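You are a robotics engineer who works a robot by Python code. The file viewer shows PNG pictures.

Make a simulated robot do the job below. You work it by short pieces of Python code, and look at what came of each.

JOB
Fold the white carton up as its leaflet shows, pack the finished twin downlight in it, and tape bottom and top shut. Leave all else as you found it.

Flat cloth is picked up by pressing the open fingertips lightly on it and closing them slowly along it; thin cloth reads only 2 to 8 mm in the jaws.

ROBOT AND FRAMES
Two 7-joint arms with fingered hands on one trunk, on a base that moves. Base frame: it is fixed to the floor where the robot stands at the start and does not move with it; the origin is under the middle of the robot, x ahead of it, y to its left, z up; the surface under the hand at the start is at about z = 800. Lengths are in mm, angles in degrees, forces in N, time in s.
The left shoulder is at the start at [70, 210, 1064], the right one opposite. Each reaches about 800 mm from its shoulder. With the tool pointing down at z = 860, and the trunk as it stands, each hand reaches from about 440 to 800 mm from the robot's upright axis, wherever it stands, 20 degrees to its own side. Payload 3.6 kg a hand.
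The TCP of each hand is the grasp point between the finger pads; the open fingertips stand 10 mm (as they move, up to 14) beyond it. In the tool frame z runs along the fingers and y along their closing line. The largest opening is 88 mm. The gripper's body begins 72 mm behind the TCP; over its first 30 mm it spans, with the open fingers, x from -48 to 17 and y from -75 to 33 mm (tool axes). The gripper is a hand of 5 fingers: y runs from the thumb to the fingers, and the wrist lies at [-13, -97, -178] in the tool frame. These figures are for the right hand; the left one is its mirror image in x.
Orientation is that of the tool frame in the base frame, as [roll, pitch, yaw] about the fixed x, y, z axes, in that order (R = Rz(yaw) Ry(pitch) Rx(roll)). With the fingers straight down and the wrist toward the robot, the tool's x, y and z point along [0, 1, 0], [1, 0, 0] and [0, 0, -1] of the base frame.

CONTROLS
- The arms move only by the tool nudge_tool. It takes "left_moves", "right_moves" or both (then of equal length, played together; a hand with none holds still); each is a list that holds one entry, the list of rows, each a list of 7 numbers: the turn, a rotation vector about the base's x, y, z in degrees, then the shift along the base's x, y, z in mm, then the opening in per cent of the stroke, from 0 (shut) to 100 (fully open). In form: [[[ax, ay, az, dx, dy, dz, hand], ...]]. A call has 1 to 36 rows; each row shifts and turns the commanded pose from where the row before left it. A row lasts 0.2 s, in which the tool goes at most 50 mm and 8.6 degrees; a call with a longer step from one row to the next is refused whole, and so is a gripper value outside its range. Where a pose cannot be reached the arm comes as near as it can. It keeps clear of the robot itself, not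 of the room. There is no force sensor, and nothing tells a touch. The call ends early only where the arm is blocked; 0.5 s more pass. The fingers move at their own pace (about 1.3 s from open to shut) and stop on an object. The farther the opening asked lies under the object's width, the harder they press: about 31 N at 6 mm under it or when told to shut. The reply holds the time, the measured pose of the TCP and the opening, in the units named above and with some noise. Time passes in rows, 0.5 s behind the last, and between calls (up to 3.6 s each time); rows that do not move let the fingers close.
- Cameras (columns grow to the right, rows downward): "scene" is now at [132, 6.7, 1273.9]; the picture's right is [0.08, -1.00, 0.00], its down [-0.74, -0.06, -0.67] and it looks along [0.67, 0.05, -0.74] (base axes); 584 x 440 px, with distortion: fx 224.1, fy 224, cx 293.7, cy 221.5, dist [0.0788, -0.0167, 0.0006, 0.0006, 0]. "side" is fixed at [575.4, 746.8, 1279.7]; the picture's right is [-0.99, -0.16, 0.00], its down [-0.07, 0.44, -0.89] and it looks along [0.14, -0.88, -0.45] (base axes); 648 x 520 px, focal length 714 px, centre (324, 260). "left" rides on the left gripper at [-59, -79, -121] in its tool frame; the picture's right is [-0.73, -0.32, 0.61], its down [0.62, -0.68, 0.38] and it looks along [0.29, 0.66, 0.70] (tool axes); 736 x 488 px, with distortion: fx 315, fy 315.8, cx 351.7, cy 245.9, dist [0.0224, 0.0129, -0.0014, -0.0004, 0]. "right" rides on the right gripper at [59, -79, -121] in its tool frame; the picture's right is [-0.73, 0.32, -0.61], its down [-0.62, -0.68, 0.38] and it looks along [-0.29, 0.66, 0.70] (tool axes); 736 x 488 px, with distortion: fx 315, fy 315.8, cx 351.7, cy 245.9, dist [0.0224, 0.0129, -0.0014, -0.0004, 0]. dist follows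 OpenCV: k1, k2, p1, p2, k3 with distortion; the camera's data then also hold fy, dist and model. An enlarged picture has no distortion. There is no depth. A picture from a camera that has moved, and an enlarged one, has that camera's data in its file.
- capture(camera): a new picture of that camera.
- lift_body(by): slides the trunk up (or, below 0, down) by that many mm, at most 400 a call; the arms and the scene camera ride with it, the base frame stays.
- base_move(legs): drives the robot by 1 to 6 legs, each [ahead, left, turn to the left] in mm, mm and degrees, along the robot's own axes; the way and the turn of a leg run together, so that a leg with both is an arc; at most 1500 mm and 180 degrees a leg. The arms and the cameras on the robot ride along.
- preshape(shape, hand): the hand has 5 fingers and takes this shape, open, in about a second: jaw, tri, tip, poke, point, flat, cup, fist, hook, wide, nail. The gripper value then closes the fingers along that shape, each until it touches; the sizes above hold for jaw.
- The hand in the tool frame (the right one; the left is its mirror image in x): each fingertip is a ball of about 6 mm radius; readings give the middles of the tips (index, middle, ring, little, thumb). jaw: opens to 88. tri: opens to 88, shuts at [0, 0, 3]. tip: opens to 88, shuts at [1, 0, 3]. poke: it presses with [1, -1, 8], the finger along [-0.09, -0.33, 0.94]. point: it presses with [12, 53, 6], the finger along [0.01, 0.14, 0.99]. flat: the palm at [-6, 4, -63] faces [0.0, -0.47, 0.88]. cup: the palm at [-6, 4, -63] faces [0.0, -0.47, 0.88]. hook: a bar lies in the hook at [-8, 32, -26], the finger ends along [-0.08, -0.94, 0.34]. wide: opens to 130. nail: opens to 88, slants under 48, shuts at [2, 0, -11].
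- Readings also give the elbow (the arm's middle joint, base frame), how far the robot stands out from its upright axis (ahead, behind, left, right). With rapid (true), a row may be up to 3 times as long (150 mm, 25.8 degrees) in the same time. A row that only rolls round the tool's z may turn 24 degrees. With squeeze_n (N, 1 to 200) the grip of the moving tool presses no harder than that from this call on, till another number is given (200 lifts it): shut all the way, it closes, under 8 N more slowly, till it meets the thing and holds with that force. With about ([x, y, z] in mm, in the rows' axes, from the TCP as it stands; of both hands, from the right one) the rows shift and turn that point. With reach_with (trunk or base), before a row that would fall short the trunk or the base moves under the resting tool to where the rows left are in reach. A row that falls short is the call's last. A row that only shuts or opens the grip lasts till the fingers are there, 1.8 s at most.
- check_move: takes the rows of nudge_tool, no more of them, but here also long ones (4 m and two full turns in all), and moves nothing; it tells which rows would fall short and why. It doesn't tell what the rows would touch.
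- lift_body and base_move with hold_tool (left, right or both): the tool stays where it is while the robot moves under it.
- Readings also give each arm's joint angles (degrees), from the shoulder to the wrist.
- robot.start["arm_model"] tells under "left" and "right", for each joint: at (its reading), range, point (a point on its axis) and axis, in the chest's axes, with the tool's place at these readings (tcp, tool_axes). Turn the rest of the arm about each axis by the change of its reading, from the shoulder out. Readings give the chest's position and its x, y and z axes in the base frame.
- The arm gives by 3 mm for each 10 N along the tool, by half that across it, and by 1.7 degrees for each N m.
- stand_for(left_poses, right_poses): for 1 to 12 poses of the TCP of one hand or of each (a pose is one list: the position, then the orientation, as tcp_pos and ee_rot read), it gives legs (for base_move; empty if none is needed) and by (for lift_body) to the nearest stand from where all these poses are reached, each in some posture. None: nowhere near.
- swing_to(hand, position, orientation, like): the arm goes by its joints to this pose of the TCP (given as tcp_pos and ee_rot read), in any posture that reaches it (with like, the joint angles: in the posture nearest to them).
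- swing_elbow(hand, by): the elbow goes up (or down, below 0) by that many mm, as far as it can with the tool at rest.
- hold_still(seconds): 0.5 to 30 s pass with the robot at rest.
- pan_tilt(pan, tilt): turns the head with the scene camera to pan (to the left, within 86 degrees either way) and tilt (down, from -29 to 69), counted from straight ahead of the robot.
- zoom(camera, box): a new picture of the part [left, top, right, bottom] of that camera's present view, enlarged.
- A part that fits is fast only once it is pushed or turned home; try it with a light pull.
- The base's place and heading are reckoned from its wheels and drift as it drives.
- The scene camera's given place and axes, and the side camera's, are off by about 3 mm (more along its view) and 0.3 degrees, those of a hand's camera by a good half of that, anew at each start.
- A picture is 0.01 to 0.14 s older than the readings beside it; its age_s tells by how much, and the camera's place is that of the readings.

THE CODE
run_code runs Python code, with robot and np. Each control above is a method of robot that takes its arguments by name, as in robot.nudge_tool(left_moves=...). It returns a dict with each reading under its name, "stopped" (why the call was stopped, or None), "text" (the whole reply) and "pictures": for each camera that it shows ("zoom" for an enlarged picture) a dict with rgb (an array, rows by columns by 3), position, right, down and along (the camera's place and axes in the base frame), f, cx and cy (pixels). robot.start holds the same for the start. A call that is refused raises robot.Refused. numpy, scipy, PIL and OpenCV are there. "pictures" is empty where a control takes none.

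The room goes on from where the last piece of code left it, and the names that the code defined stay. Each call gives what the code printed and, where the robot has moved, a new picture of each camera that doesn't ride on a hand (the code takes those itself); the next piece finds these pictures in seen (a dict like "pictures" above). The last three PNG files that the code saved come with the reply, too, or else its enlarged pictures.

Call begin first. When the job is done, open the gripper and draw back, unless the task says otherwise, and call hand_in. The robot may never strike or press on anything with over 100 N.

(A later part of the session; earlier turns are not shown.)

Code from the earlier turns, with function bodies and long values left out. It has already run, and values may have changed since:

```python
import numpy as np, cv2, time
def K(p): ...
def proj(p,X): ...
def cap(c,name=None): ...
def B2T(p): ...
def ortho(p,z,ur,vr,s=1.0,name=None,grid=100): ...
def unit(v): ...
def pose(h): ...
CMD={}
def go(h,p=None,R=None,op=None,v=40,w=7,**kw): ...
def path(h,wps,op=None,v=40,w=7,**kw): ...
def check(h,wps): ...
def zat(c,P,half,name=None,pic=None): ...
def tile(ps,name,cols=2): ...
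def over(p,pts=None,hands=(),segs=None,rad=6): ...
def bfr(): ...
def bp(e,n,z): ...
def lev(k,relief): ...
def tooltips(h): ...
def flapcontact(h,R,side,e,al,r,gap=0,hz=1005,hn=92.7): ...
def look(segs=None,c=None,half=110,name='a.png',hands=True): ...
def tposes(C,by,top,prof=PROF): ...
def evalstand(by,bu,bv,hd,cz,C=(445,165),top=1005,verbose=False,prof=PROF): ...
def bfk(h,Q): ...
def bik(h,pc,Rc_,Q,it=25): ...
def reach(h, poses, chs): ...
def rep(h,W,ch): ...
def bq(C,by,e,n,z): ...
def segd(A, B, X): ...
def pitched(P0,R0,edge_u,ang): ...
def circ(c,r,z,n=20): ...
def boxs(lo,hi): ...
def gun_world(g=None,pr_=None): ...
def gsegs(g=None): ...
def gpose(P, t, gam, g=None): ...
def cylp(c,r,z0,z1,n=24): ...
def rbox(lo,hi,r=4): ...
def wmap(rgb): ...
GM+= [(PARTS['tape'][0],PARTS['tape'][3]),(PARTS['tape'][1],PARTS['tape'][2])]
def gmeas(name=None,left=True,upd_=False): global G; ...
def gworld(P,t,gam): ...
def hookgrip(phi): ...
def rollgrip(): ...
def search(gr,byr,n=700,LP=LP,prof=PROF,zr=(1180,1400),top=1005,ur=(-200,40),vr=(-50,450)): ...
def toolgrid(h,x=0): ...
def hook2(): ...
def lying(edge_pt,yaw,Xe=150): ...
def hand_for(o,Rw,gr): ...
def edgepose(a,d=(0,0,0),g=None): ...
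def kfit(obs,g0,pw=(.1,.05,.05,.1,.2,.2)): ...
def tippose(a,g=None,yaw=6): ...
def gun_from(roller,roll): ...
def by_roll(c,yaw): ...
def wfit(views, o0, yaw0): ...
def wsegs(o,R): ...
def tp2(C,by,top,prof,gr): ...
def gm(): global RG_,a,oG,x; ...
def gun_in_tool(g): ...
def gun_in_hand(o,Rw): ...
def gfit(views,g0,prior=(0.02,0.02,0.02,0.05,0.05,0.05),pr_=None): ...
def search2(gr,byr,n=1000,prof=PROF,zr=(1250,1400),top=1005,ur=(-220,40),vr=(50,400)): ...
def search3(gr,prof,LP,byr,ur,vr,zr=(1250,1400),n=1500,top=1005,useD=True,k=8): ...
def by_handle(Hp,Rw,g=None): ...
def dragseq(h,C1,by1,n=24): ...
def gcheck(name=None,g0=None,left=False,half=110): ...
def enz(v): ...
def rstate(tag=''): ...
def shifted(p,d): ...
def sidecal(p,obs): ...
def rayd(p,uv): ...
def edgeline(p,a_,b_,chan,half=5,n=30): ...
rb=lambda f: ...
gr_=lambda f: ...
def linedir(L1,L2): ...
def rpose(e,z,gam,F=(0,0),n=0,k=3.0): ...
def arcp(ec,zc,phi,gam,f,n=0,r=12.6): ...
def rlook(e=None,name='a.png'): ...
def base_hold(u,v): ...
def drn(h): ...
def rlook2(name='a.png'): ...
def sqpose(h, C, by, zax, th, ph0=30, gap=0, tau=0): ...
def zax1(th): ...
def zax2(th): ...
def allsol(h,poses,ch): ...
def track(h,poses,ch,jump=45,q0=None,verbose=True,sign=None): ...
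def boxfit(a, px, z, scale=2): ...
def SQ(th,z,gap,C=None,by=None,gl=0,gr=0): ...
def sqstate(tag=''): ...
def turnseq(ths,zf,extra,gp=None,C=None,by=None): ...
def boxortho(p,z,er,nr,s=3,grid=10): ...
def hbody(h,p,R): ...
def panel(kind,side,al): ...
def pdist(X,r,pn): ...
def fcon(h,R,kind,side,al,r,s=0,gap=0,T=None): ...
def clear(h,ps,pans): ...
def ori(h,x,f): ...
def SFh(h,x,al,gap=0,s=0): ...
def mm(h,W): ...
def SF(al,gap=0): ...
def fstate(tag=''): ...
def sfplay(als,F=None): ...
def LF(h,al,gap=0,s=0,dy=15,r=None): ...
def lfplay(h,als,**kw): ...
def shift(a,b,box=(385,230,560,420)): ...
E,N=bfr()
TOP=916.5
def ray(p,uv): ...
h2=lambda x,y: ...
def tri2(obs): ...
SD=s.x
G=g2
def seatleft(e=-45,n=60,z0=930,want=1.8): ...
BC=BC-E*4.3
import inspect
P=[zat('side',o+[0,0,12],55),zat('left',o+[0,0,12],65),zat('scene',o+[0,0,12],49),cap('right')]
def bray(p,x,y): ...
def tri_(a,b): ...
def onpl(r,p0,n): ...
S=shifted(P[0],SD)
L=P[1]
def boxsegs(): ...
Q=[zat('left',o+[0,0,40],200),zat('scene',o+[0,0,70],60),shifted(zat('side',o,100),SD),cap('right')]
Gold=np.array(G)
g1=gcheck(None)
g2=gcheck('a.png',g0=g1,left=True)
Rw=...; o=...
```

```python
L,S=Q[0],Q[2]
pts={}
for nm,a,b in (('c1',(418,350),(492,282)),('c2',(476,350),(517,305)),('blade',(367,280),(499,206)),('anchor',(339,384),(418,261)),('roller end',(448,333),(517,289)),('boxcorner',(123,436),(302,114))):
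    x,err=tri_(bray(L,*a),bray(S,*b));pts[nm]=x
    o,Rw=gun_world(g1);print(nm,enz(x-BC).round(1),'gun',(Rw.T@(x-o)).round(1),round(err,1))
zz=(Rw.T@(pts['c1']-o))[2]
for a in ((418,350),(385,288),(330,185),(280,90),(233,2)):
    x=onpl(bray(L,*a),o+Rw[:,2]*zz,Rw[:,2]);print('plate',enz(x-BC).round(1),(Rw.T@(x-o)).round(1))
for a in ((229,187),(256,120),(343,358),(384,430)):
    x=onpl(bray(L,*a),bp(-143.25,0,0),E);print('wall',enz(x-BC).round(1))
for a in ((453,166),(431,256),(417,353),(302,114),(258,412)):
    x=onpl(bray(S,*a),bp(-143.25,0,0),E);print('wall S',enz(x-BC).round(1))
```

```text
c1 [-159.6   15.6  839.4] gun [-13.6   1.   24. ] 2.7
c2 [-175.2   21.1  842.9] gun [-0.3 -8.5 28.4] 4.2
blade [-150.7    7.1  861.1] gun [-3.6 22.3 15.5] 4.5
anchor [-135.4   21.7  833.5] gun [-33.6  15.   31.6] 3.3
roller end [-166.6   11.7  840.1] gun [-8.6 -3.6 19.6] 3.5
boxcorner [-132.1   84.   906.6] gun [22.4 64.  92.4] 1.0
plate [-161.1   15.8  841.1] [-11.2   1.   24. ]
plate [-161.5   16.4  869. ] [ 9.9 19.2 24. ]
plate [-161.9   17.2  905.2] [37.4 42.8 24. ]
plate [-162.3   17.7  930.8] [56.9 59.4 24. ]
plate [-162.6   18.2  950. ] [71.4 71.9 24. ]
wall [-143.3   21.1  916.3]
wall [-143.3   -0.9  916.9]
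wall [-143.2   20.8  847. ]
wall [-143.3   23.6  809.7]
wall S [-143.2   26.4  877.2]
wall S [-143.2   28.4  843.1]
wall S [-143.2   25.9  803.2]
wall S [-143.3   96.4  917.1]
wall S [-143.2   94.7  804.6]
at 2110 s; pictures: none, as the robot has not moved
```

```python
o,Rw=gun_world(g1)
Z=[zat('scene',o,25),zat('left',o+Rw[:,2]*26,90),shifted(zat('side',o+Rw[:,2]*26,50),SD)]
tile([over(q,segs=gsegs(g1)[:24]+boxsegs()) for q in Z],'a.png',2)
```

```text
at 2110 s; pictures: a.png
```

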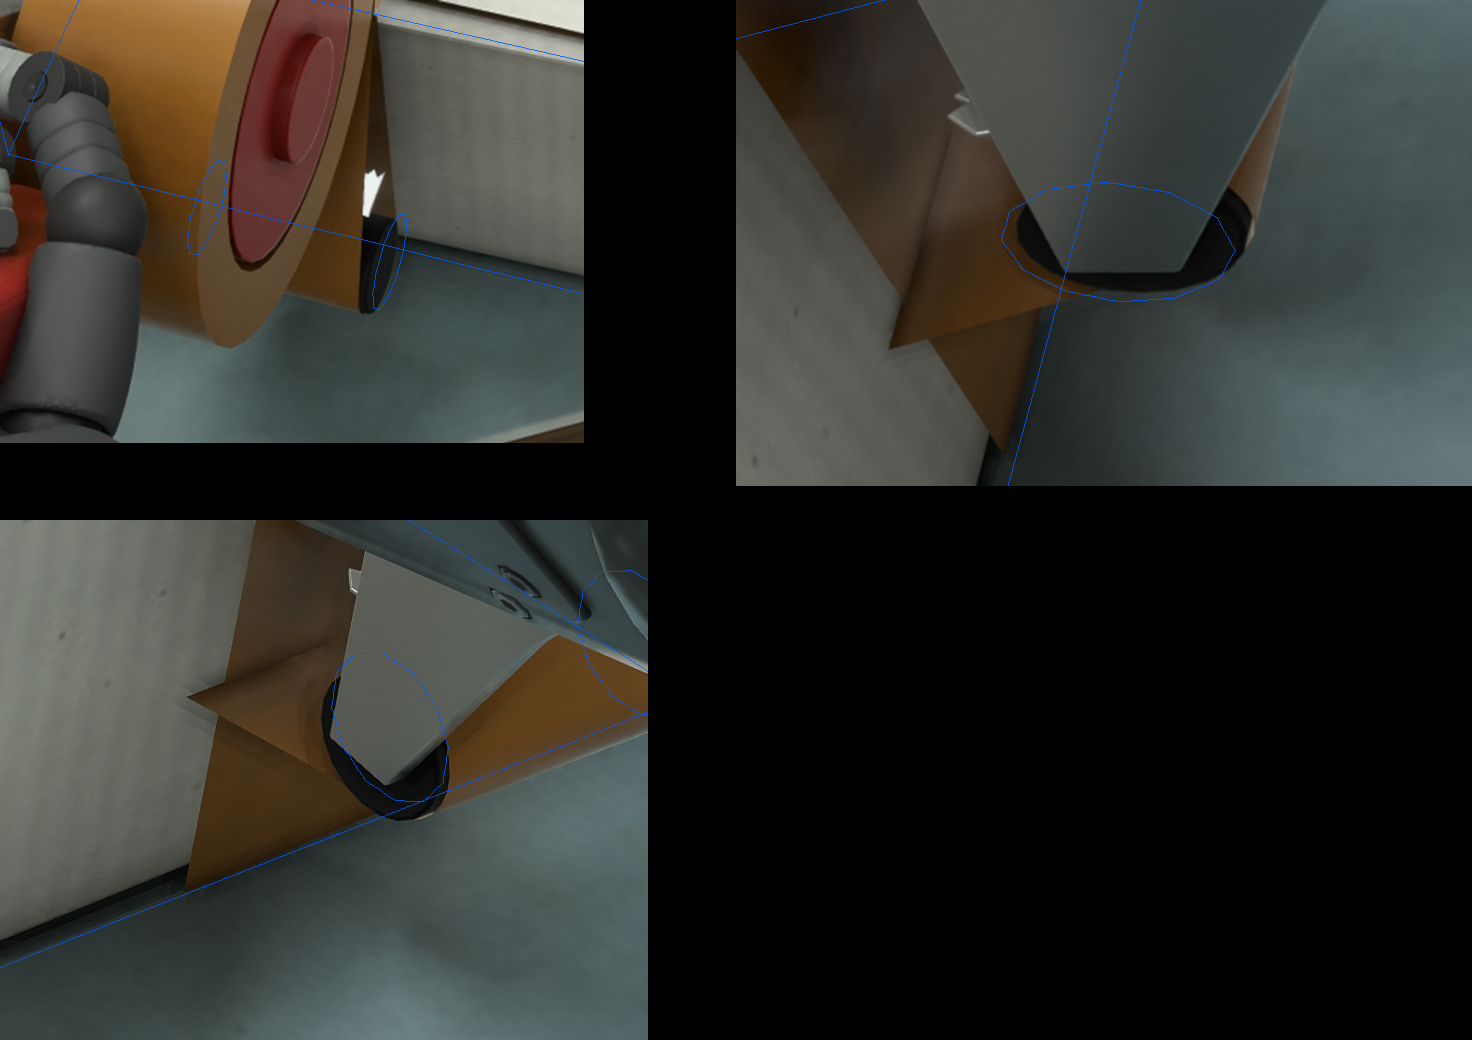

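```python
G=np.array(g1)
rstate('now')
go('right',*rpose(-168,TOP-66,47,n=6),v=8,w=2,tol=14,rtol=5,quiet=True);rstate('a')
go('right',*rpose(-158,TOP-66,47,n=6),v=5,w=2,tol=14,rtol=5,quiet=True);rstate('b')
def cl(name='a.png'):
    o,Rw=gun_world();c=bp(-150,22,TOP-50)
    Z=[zat('scene',bp(-150,-20,TOP-40),30),zat('left',c,130),shifted(zat('side',c,60),SD)]
    tile(Z+[over(Z[1],segs=gsegs()[:24])],name,2);return Z
Z=cl()
```

```text
now roller [-170.7   -7.5  849.4] cmd [-170.2   -4.3  848.6] lean 41.4 dp [-1.2 -4.   0.6] dr [ 0.22 -0.19  0.02] q [32, 19, -86, 113, -60, -64, -44]
a roller [-169.8    4.5  851.1] cmd [-168.     6.   850.5] lean 47.4 dp [-3.3 -2.3 -0.1] dr [ 0.12 -0.43  0.22] q [32, 20, -90, 110, -69, -63, -40]
b roller [-159.8    3.7  850.9] cmd [-158.     6.   850.5] lean 47.3 dp [-3.  -3.1 -0.1] dr [ 0.16 -0.34  0.12] q [32, 21, -90, 110, -69, -61, -39]
at 2112 s; pictures: scene, side, a.png
```

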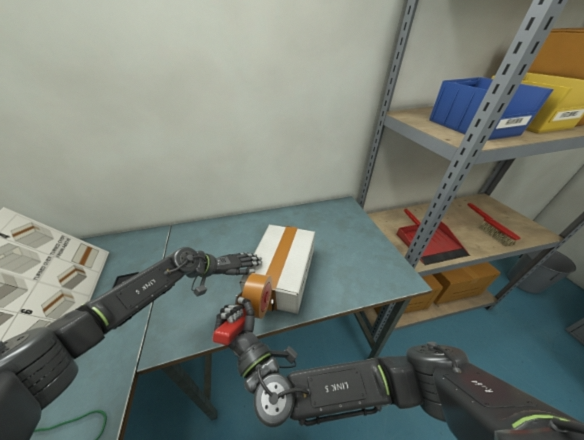

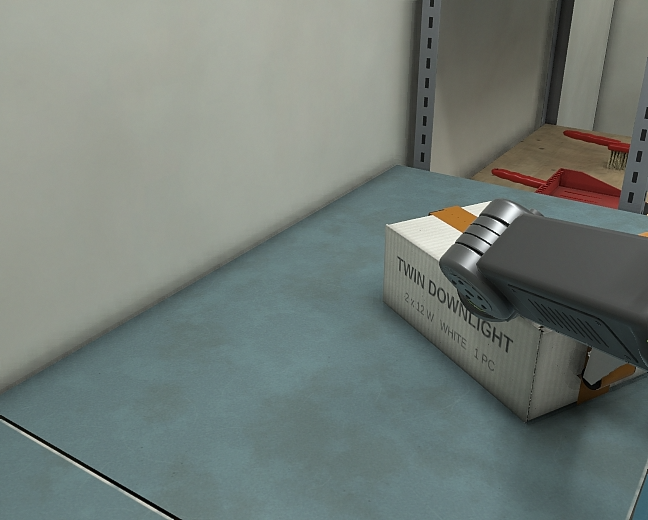

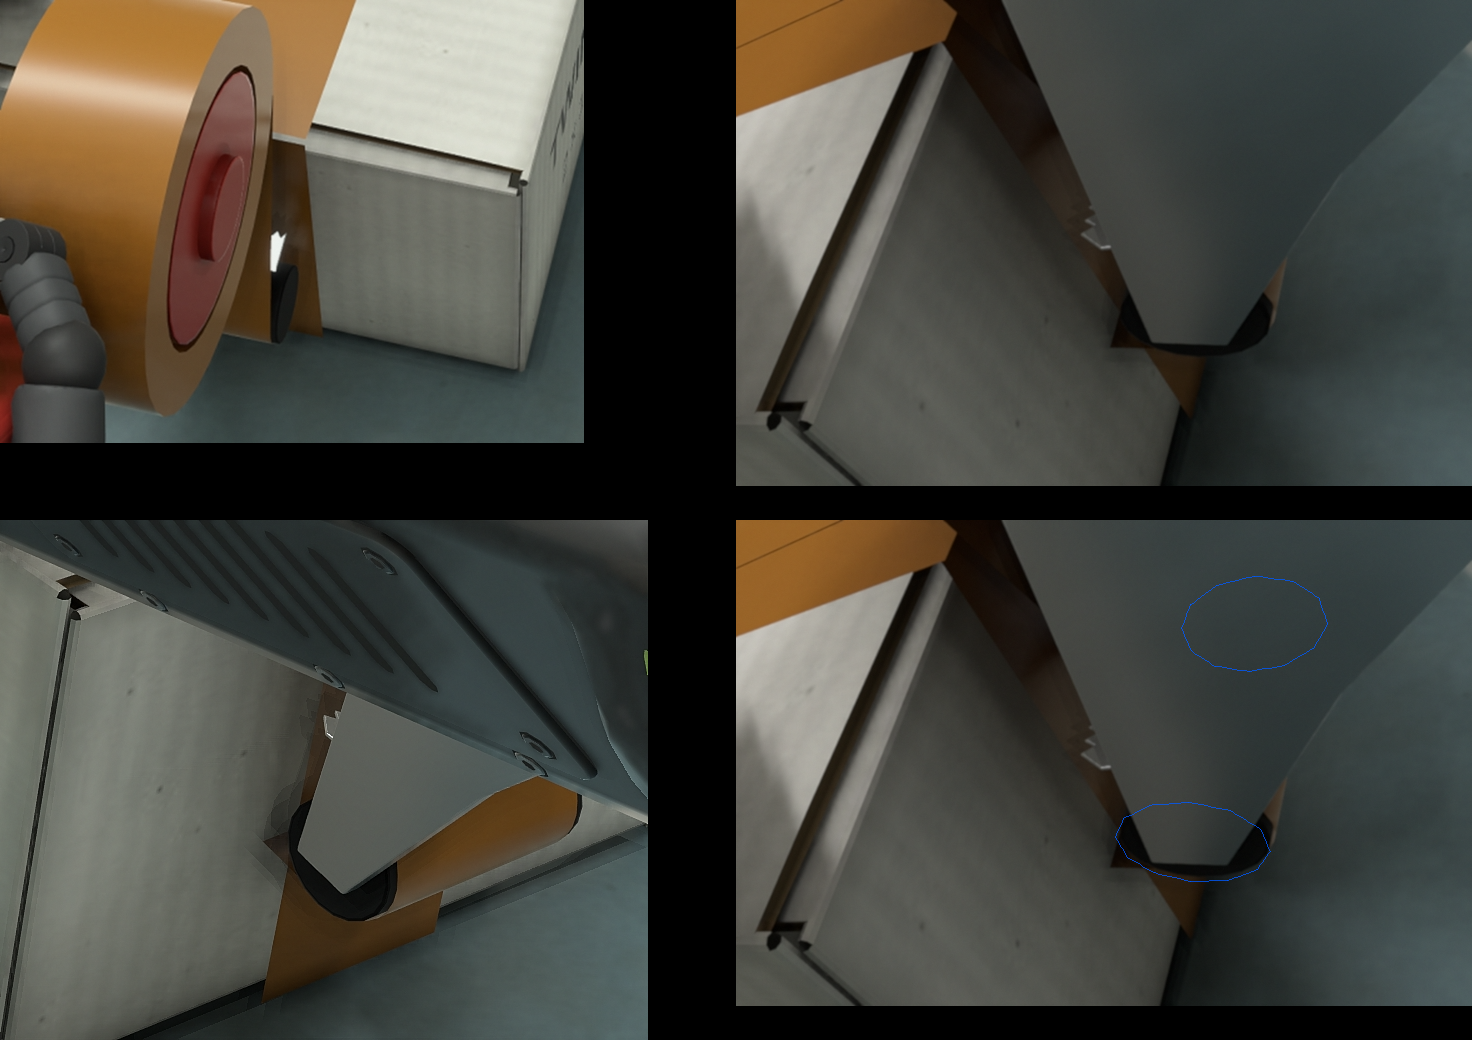

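```python
for e,g in ((-149,47),(-149,43),(-149,40)):
    go('right',*rpose(e,TOP-65,g,n=5),v=5,w=1.5,tol=14,rtol=5,quiet=True);rstate(str(g))
Z=cl()
```

```text
47 roller [-152.8    4.5  850.5] cmd [-149.     5.   851.5] lean 46.9 dp [-3.4 -1.4 -0.7] dr [0.17 0.11 0.13] q [33, 21, -89, 110, -68, -61, -38]
43 roller [-152.9    1.6  852.3] cmd [-149.     5.   851.5] lean 43.0 dp [-3.8 -3.3  0.9] dr [ 0.02  0.03 -0.11] q [34, 22, -87, 112, -62, -60, -39]
40 roller [-153.9    1.   851.9] cmd [-149.     5.   851.5] lean 39.8 dp [-4.3 -3.7  0.6] dr [-0.05  0.16 -0.15] q [35, 23, -86, 113, -57, -59, -39]
at 2116 s; pictures: scene, side, a.png
```

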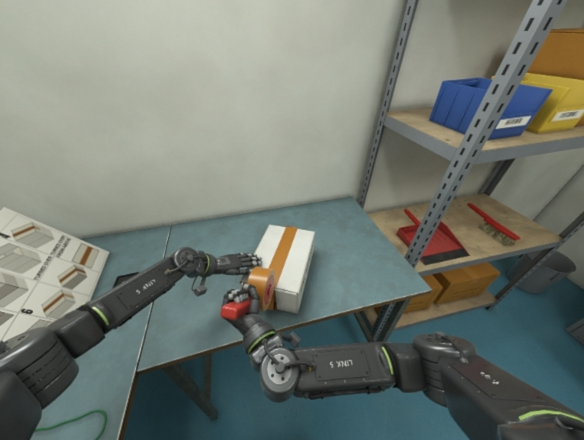

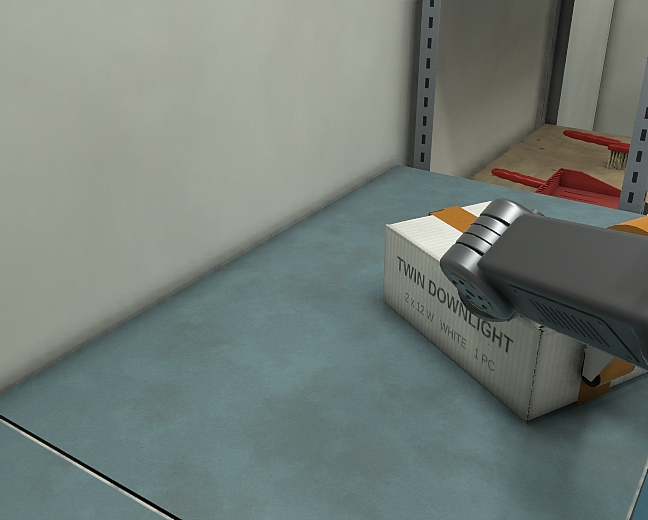

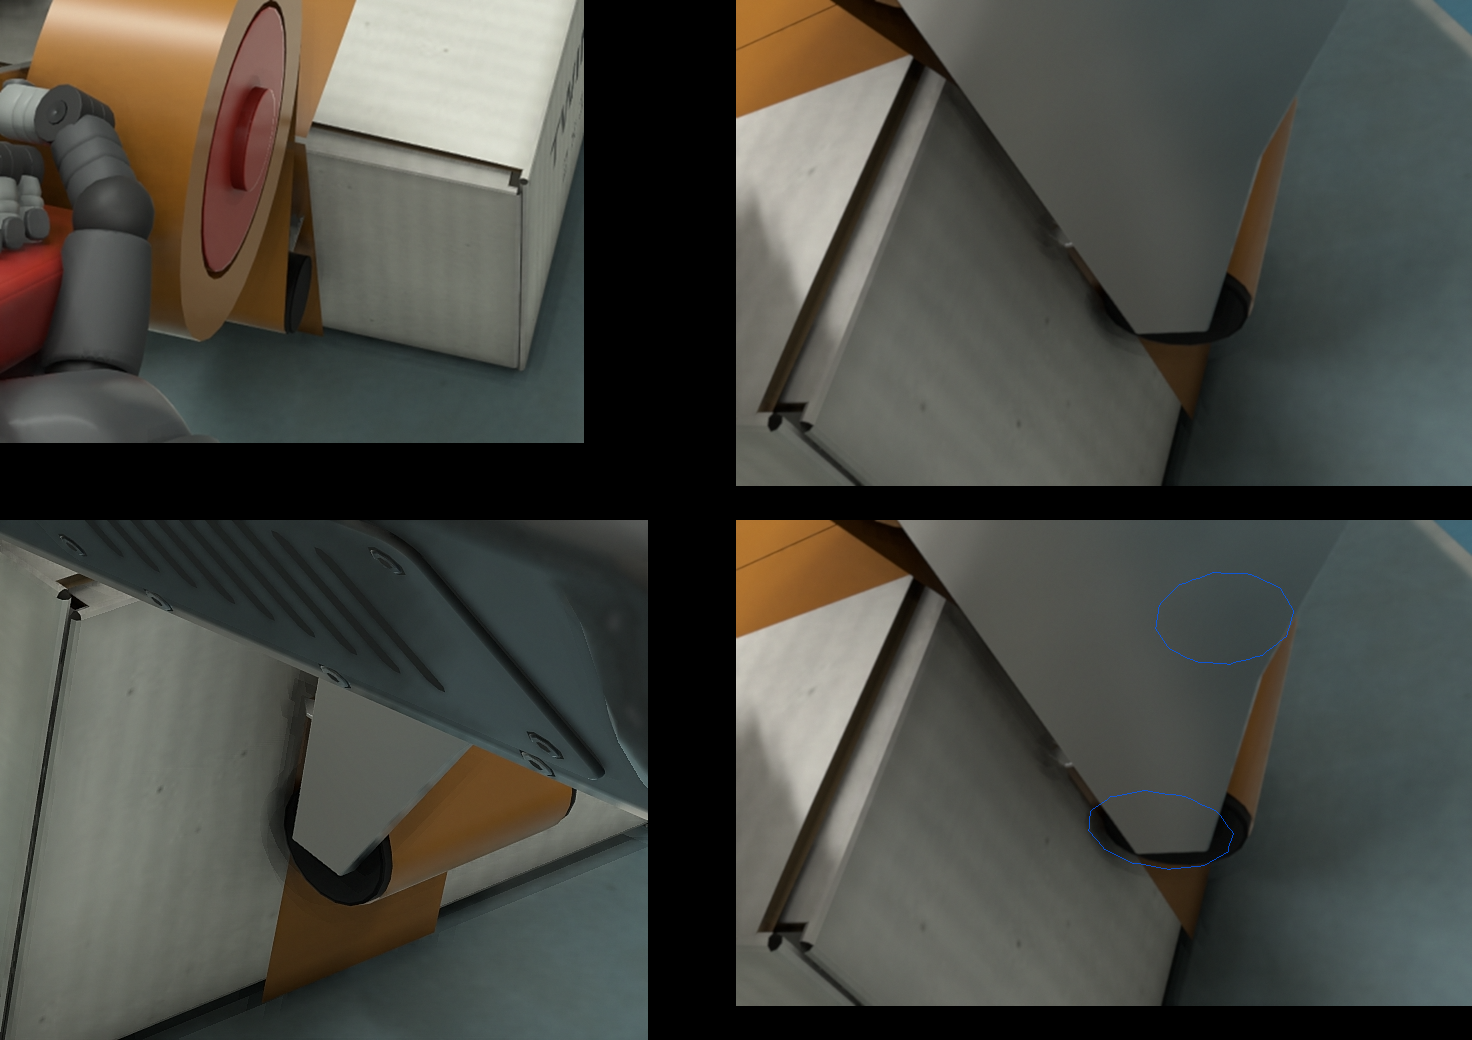

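```python
for e,g in ((-148,37.5),):
    go('right',*rpose(e,TOP-65,g,n=5),v=5,w=1.5,tol=14,rtol=5,quiet=True);rstate(str(g))
robot.hold_still(seconds=0.6)
Z1=cl('b.png')
for e,g in ((-156,39),(-166,41)):
    go('right',*rpose(e,TOP-65,g,n=5),v=5,w=1.5,tol=14,rtol=5,quiet=True);rstate(str(g))
Z=cl()
```

```text
37.5 roller [-156.7   -0.2  851.6] cmd [-148.     5.   851.5] lean 37.0 dp [-6.7 -4.5  0.6] dr [-0.15  0.53 -0.13] q [36, 23, -84, 114, -52, -59, -40]
39 roller [-157.4    3.1  852.3] cmd [-156.     5.   851.5] lean 39.1 dp [-2.  -3.4  0.7] dr [ 0.34 -0.14  0.23] q [35, 23, -85, 114, -56, -59, -40]
41 roller [-168.3    1.8  852.2] cmd [-166.     5.   851.5] lean 41.3 dp [-3.6 -3.7  0.3] dr [ 0.04 -0.33  0.27] q [33, 22, -87, 114, -60, -61, -40]
at 2120 s; pictures: scene, side, b.png, a.png
```

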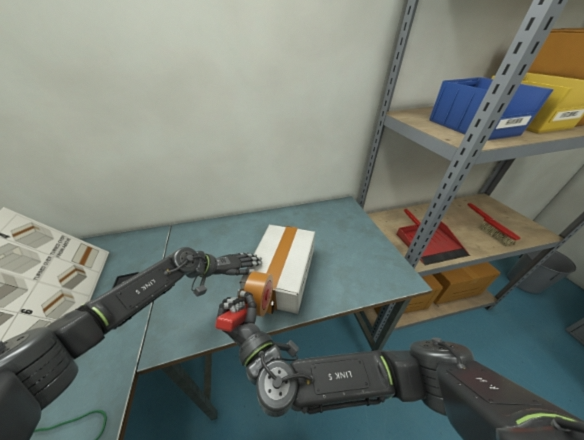

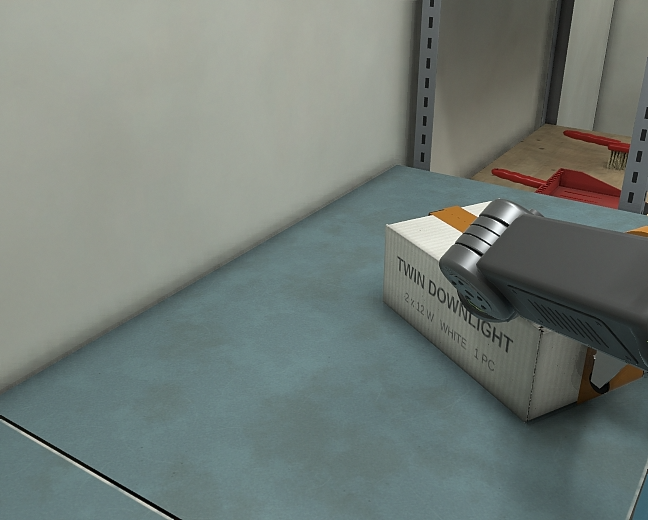

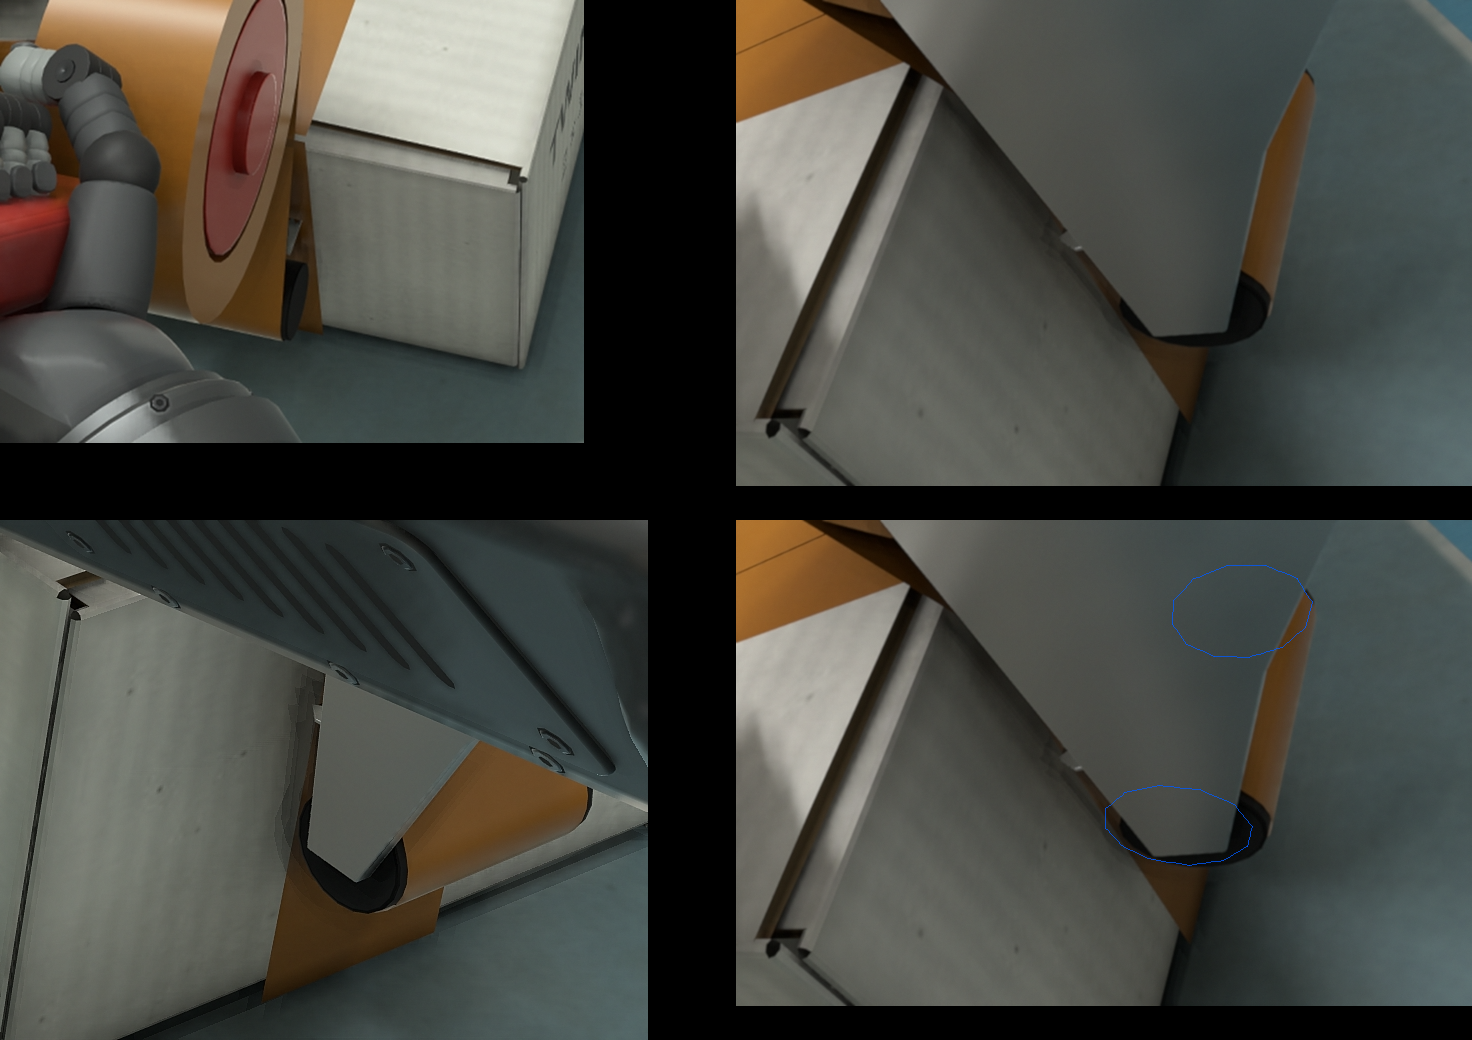

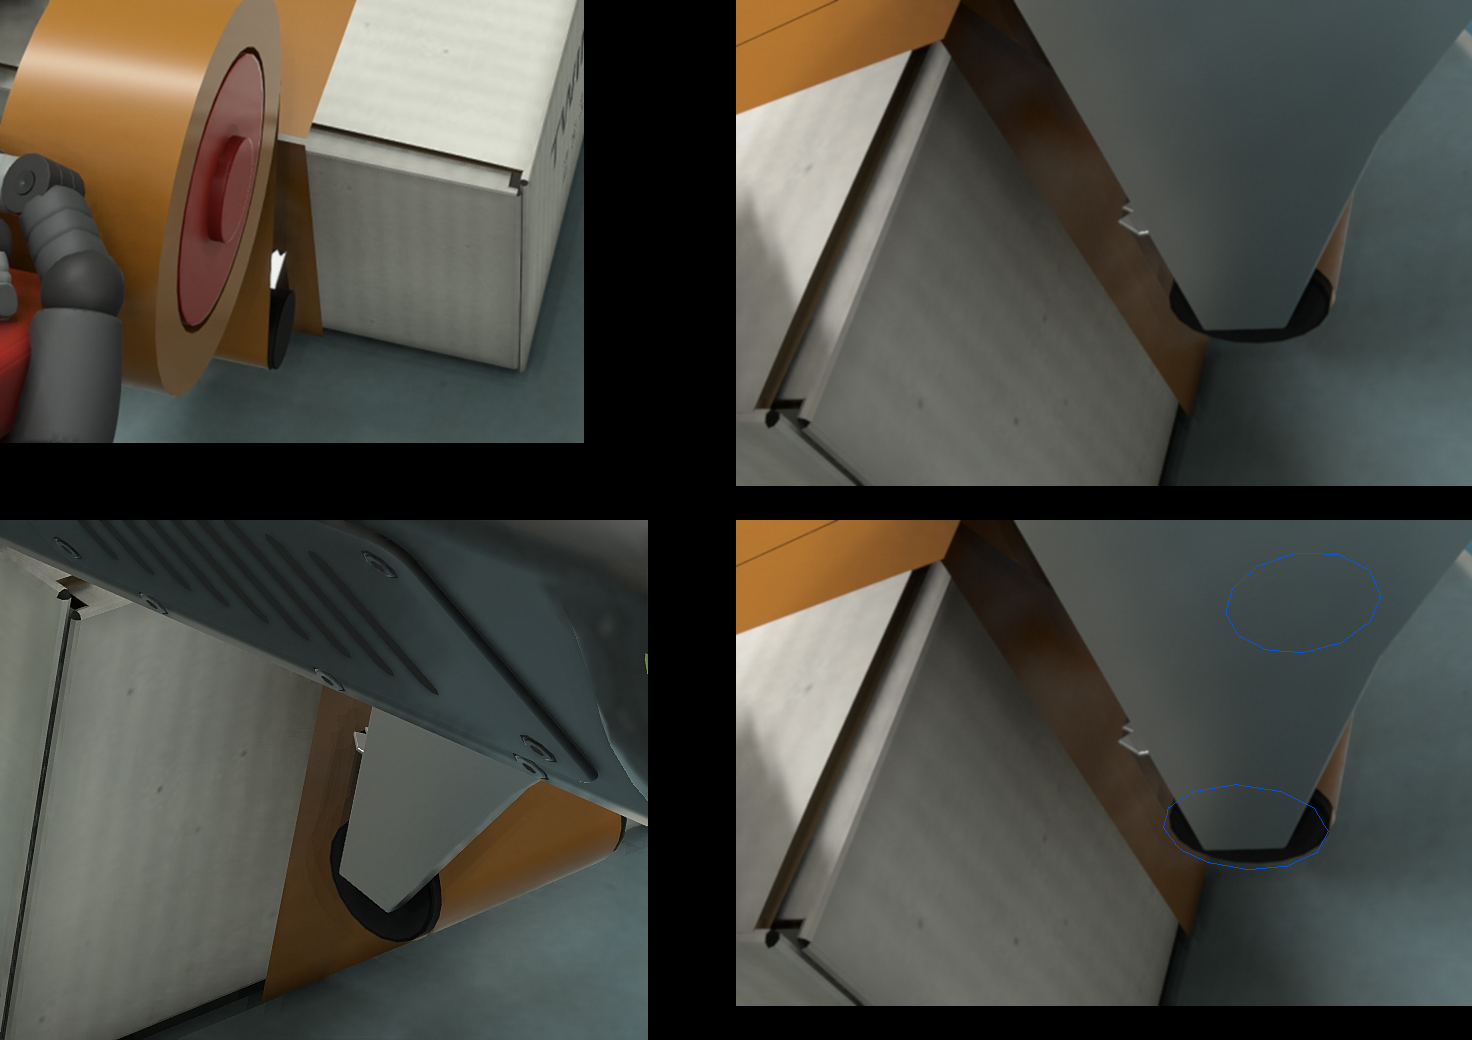

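```python
seq=[rpose(-185,TOP-60,47,n=0),rpose(-215,TOP-55,52,n=-25),rpose(-230,TOP-50,54,n=-70)]
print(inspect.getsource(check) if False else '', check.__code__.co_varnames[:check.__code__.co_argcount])
try: print(check('right',seq))
except Exception as ex: print('chk',ex)
go('right',*seq[0],v=10,w=2,quiet=True);rstate('a')
Z=cl()
```

```text
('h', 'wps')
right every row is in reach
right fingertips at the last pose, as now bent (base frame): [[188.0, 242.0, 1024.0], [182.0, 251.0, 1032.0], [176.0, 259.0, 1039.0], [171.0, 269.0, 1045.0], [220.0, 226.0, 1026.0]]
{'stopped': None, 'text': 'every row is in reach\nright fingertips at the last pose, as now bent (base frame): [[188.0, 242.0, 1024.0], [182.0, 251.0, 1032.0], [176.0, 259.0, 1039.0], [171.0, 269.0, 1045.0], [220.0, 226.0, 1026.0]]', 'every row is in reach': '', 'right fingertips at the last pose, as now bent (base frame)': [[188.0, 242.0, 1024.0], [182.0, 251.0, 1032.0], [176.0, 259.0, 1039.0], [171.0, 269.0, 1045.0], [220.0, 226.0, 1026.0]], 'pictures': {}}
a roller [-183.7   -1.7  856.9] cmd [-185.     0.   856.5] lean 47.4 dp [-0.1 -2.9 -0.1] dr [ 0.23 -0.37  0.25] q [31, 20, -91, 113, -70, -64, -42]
at 2122 s; pictures: scene, side, a.png
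```

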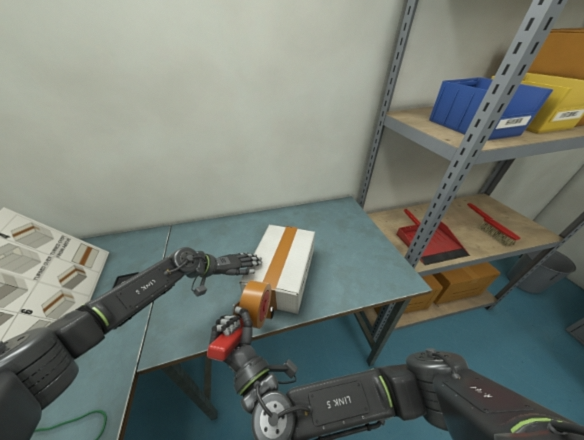

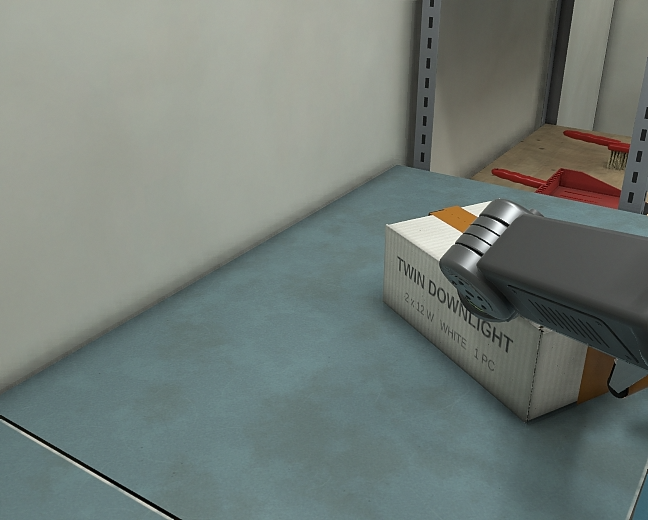

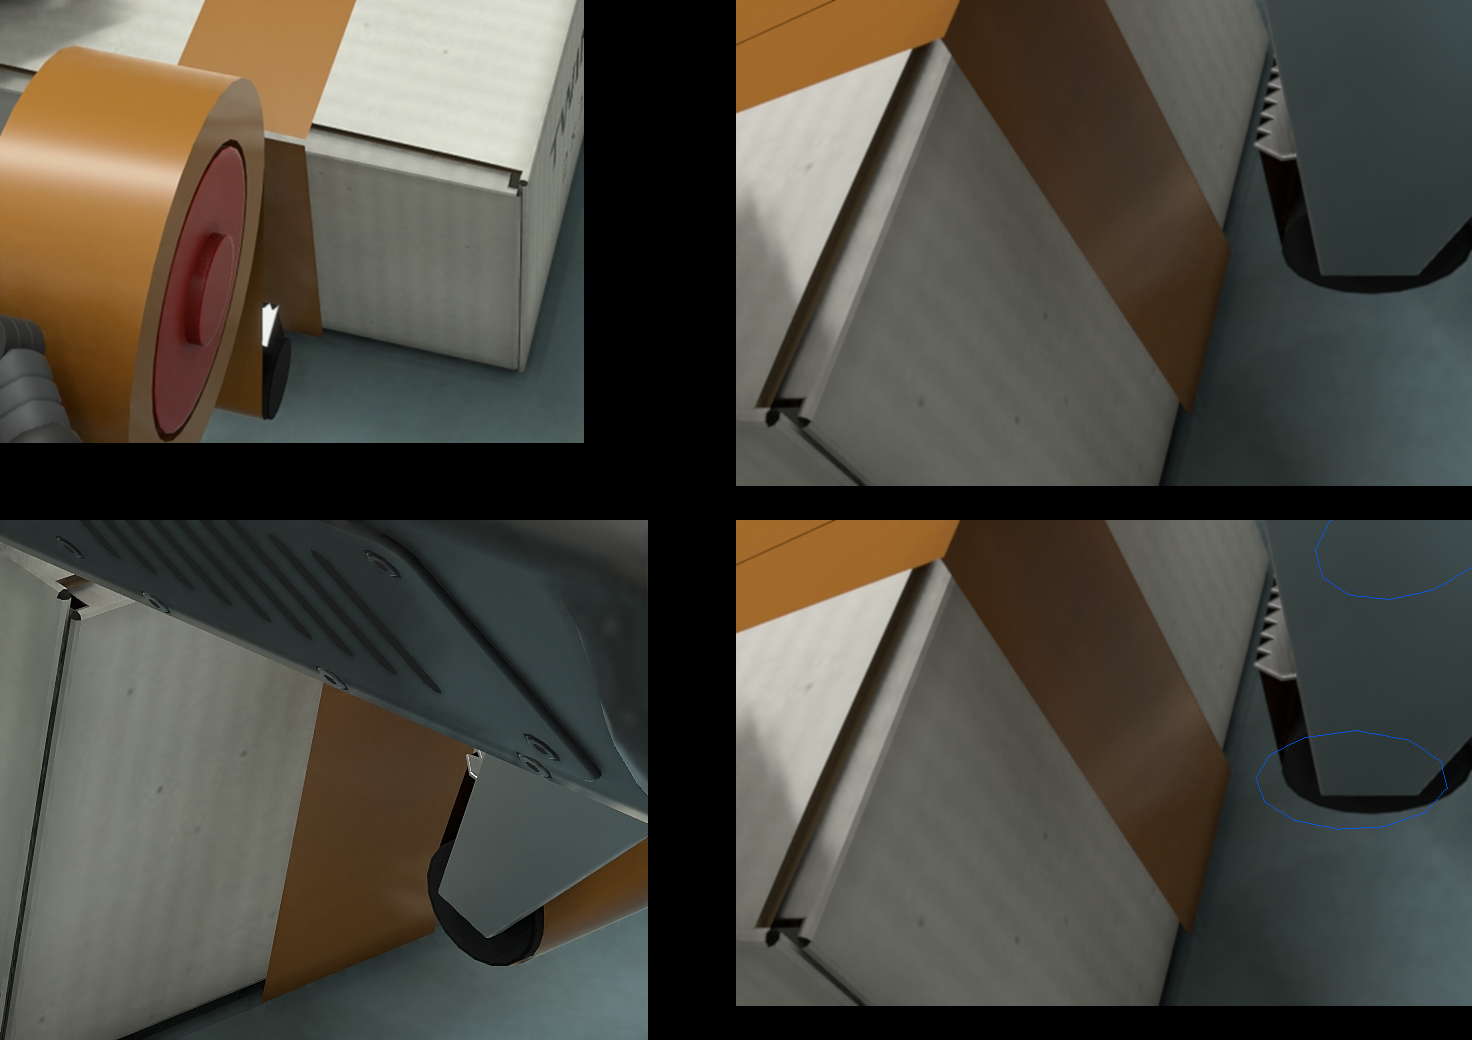

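```python
path('right',seq[1:],v=15,w=2,quiet=True);rstate('b')
pL,RLc=CMD['left']
print(pL,pose('left')[0])
go('left',pL+[0,0,12],v=4,rtol=5,tol=14,quiet=True)
print(check('left',[(pL+[0,0,70],RLc)])['text'][:200])
go('left',pL+[0,0,60],v=12,rtol=5,tol=14)
Z=[zat('scene',bp(0,0,880),70),cap('left'),zat('side',bp(0,0,880),150),cap('right')];tile(Z,'a.png',2)
```

```text
b roller [-232.4  -71.9  866.4] cmd [-230.   -70.   866.5] lean 54.1 dp [-2.8 -1.9 -0.4] dr [-0.03 -0.13  0.06] q [19, 27, -97, 120, -88, -68, -46]
[393.49 339.31 874.92] [392.04 338.89 884.9 ]
left every row is in reach
left fingertips at the last pose, as now bent (base frame): [[482.0, 72.0, 980.0], [501.0, 67.0, 969.0], [520.0, 70.0, 978.0], [539.0, 89.0, 984.0], [460.0, 111.0, 992.0]]
every row is in reach
left fingertips at the last pose, as now bent (base frame): [[482.0, 72.0, 980.0], [501.0, 67.0, 969.0], [520.0, 70.0, 978.0], [539.0, 89.0, 984.0], [460.0, 111.0, 992.0]]
left: p=[392.36 340.35 937.1 ] z=[  5. -13. -99.] y=[ 35. -93.  14.] op=0.2 elb=[ 128.  623. 1162.] q=[ 62.  33. -76.  70. -81.  43. 135.] dp=[-1.13  1.04  2.18] dr=[0.   0.   0.05]
  chest [-210.12  293.12 1284.6 ] t 2127.2
at 2127 s; pictures: scene, side, a.png
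```

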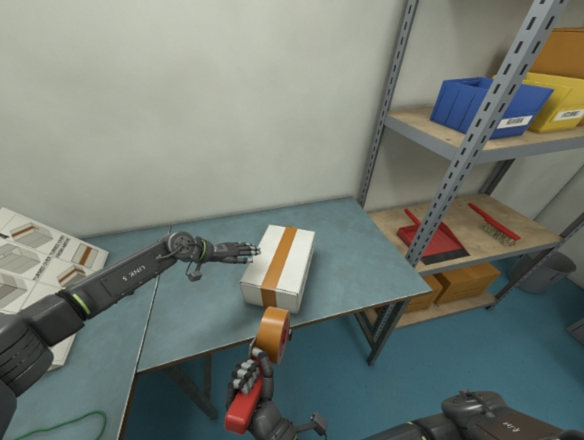

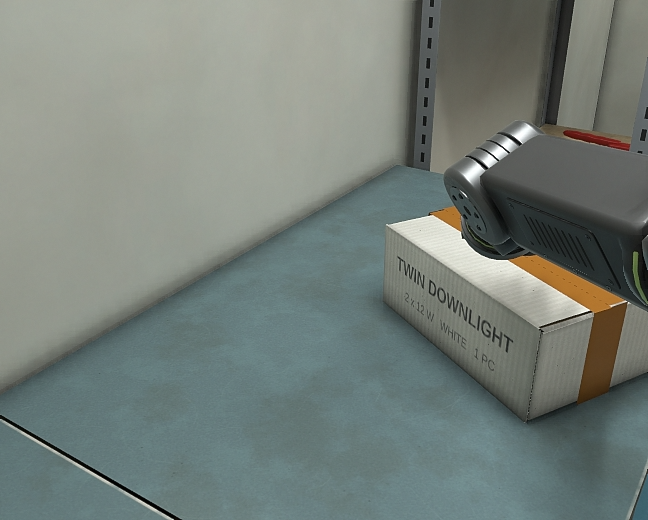

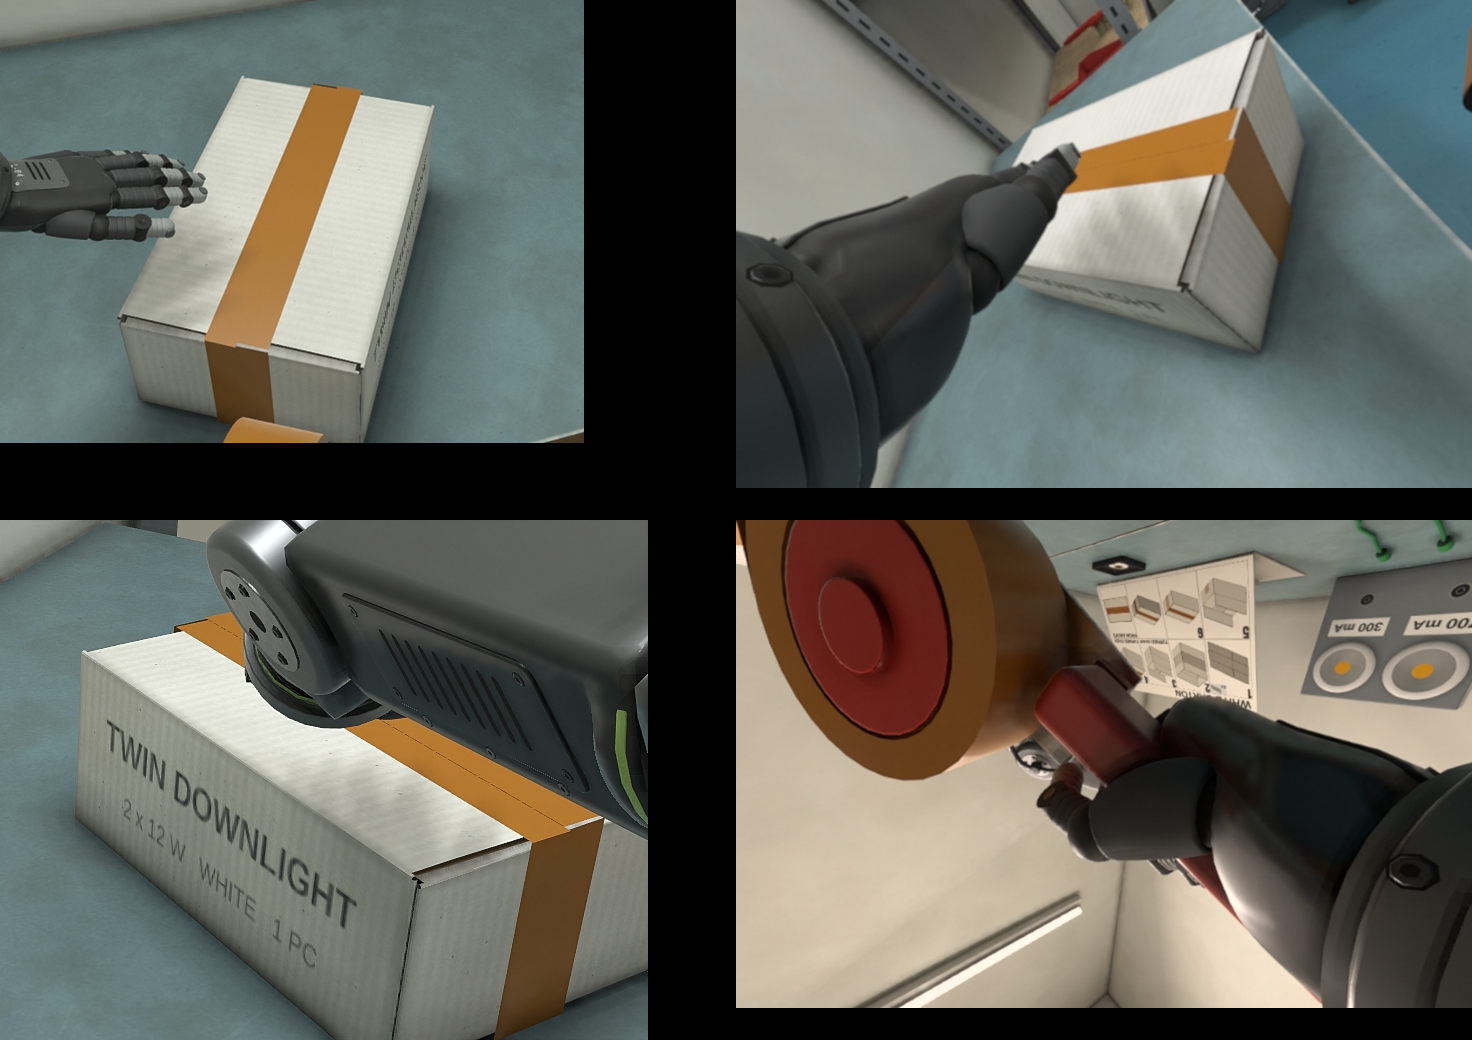

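```python
import linecache
ks=sorted([k for k in linecache.cache if k.startswith('code')],key=lambda s:int(s[4:]))
print(ks[0],ks[-1],len(ks))
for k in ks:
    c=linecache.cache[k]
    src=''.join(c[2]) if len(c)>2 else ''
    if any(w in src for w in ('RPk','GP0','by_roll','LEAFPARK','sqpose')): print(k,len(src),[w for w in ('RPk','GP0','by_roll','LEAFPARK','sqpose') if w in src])
```

```text
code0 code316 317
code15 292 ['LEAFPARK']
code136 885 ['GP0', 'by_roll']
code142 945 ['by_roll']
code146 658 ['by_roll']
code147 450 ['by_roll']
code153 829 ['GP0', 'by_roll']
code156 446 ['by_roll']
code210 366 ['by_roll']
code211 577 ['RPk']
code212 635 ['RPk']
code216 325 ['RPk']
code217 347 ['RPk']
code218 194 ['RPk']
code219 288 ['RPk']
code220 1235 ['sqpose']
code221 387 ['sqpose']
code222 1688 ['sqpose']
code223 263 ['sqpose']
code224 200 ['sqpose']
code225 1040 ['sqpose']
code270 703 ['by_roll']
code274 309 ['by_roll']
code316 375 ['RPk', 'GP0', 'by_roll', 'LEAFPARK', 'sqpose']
at 2127 s; pictures: none, as the robot has not moved
```

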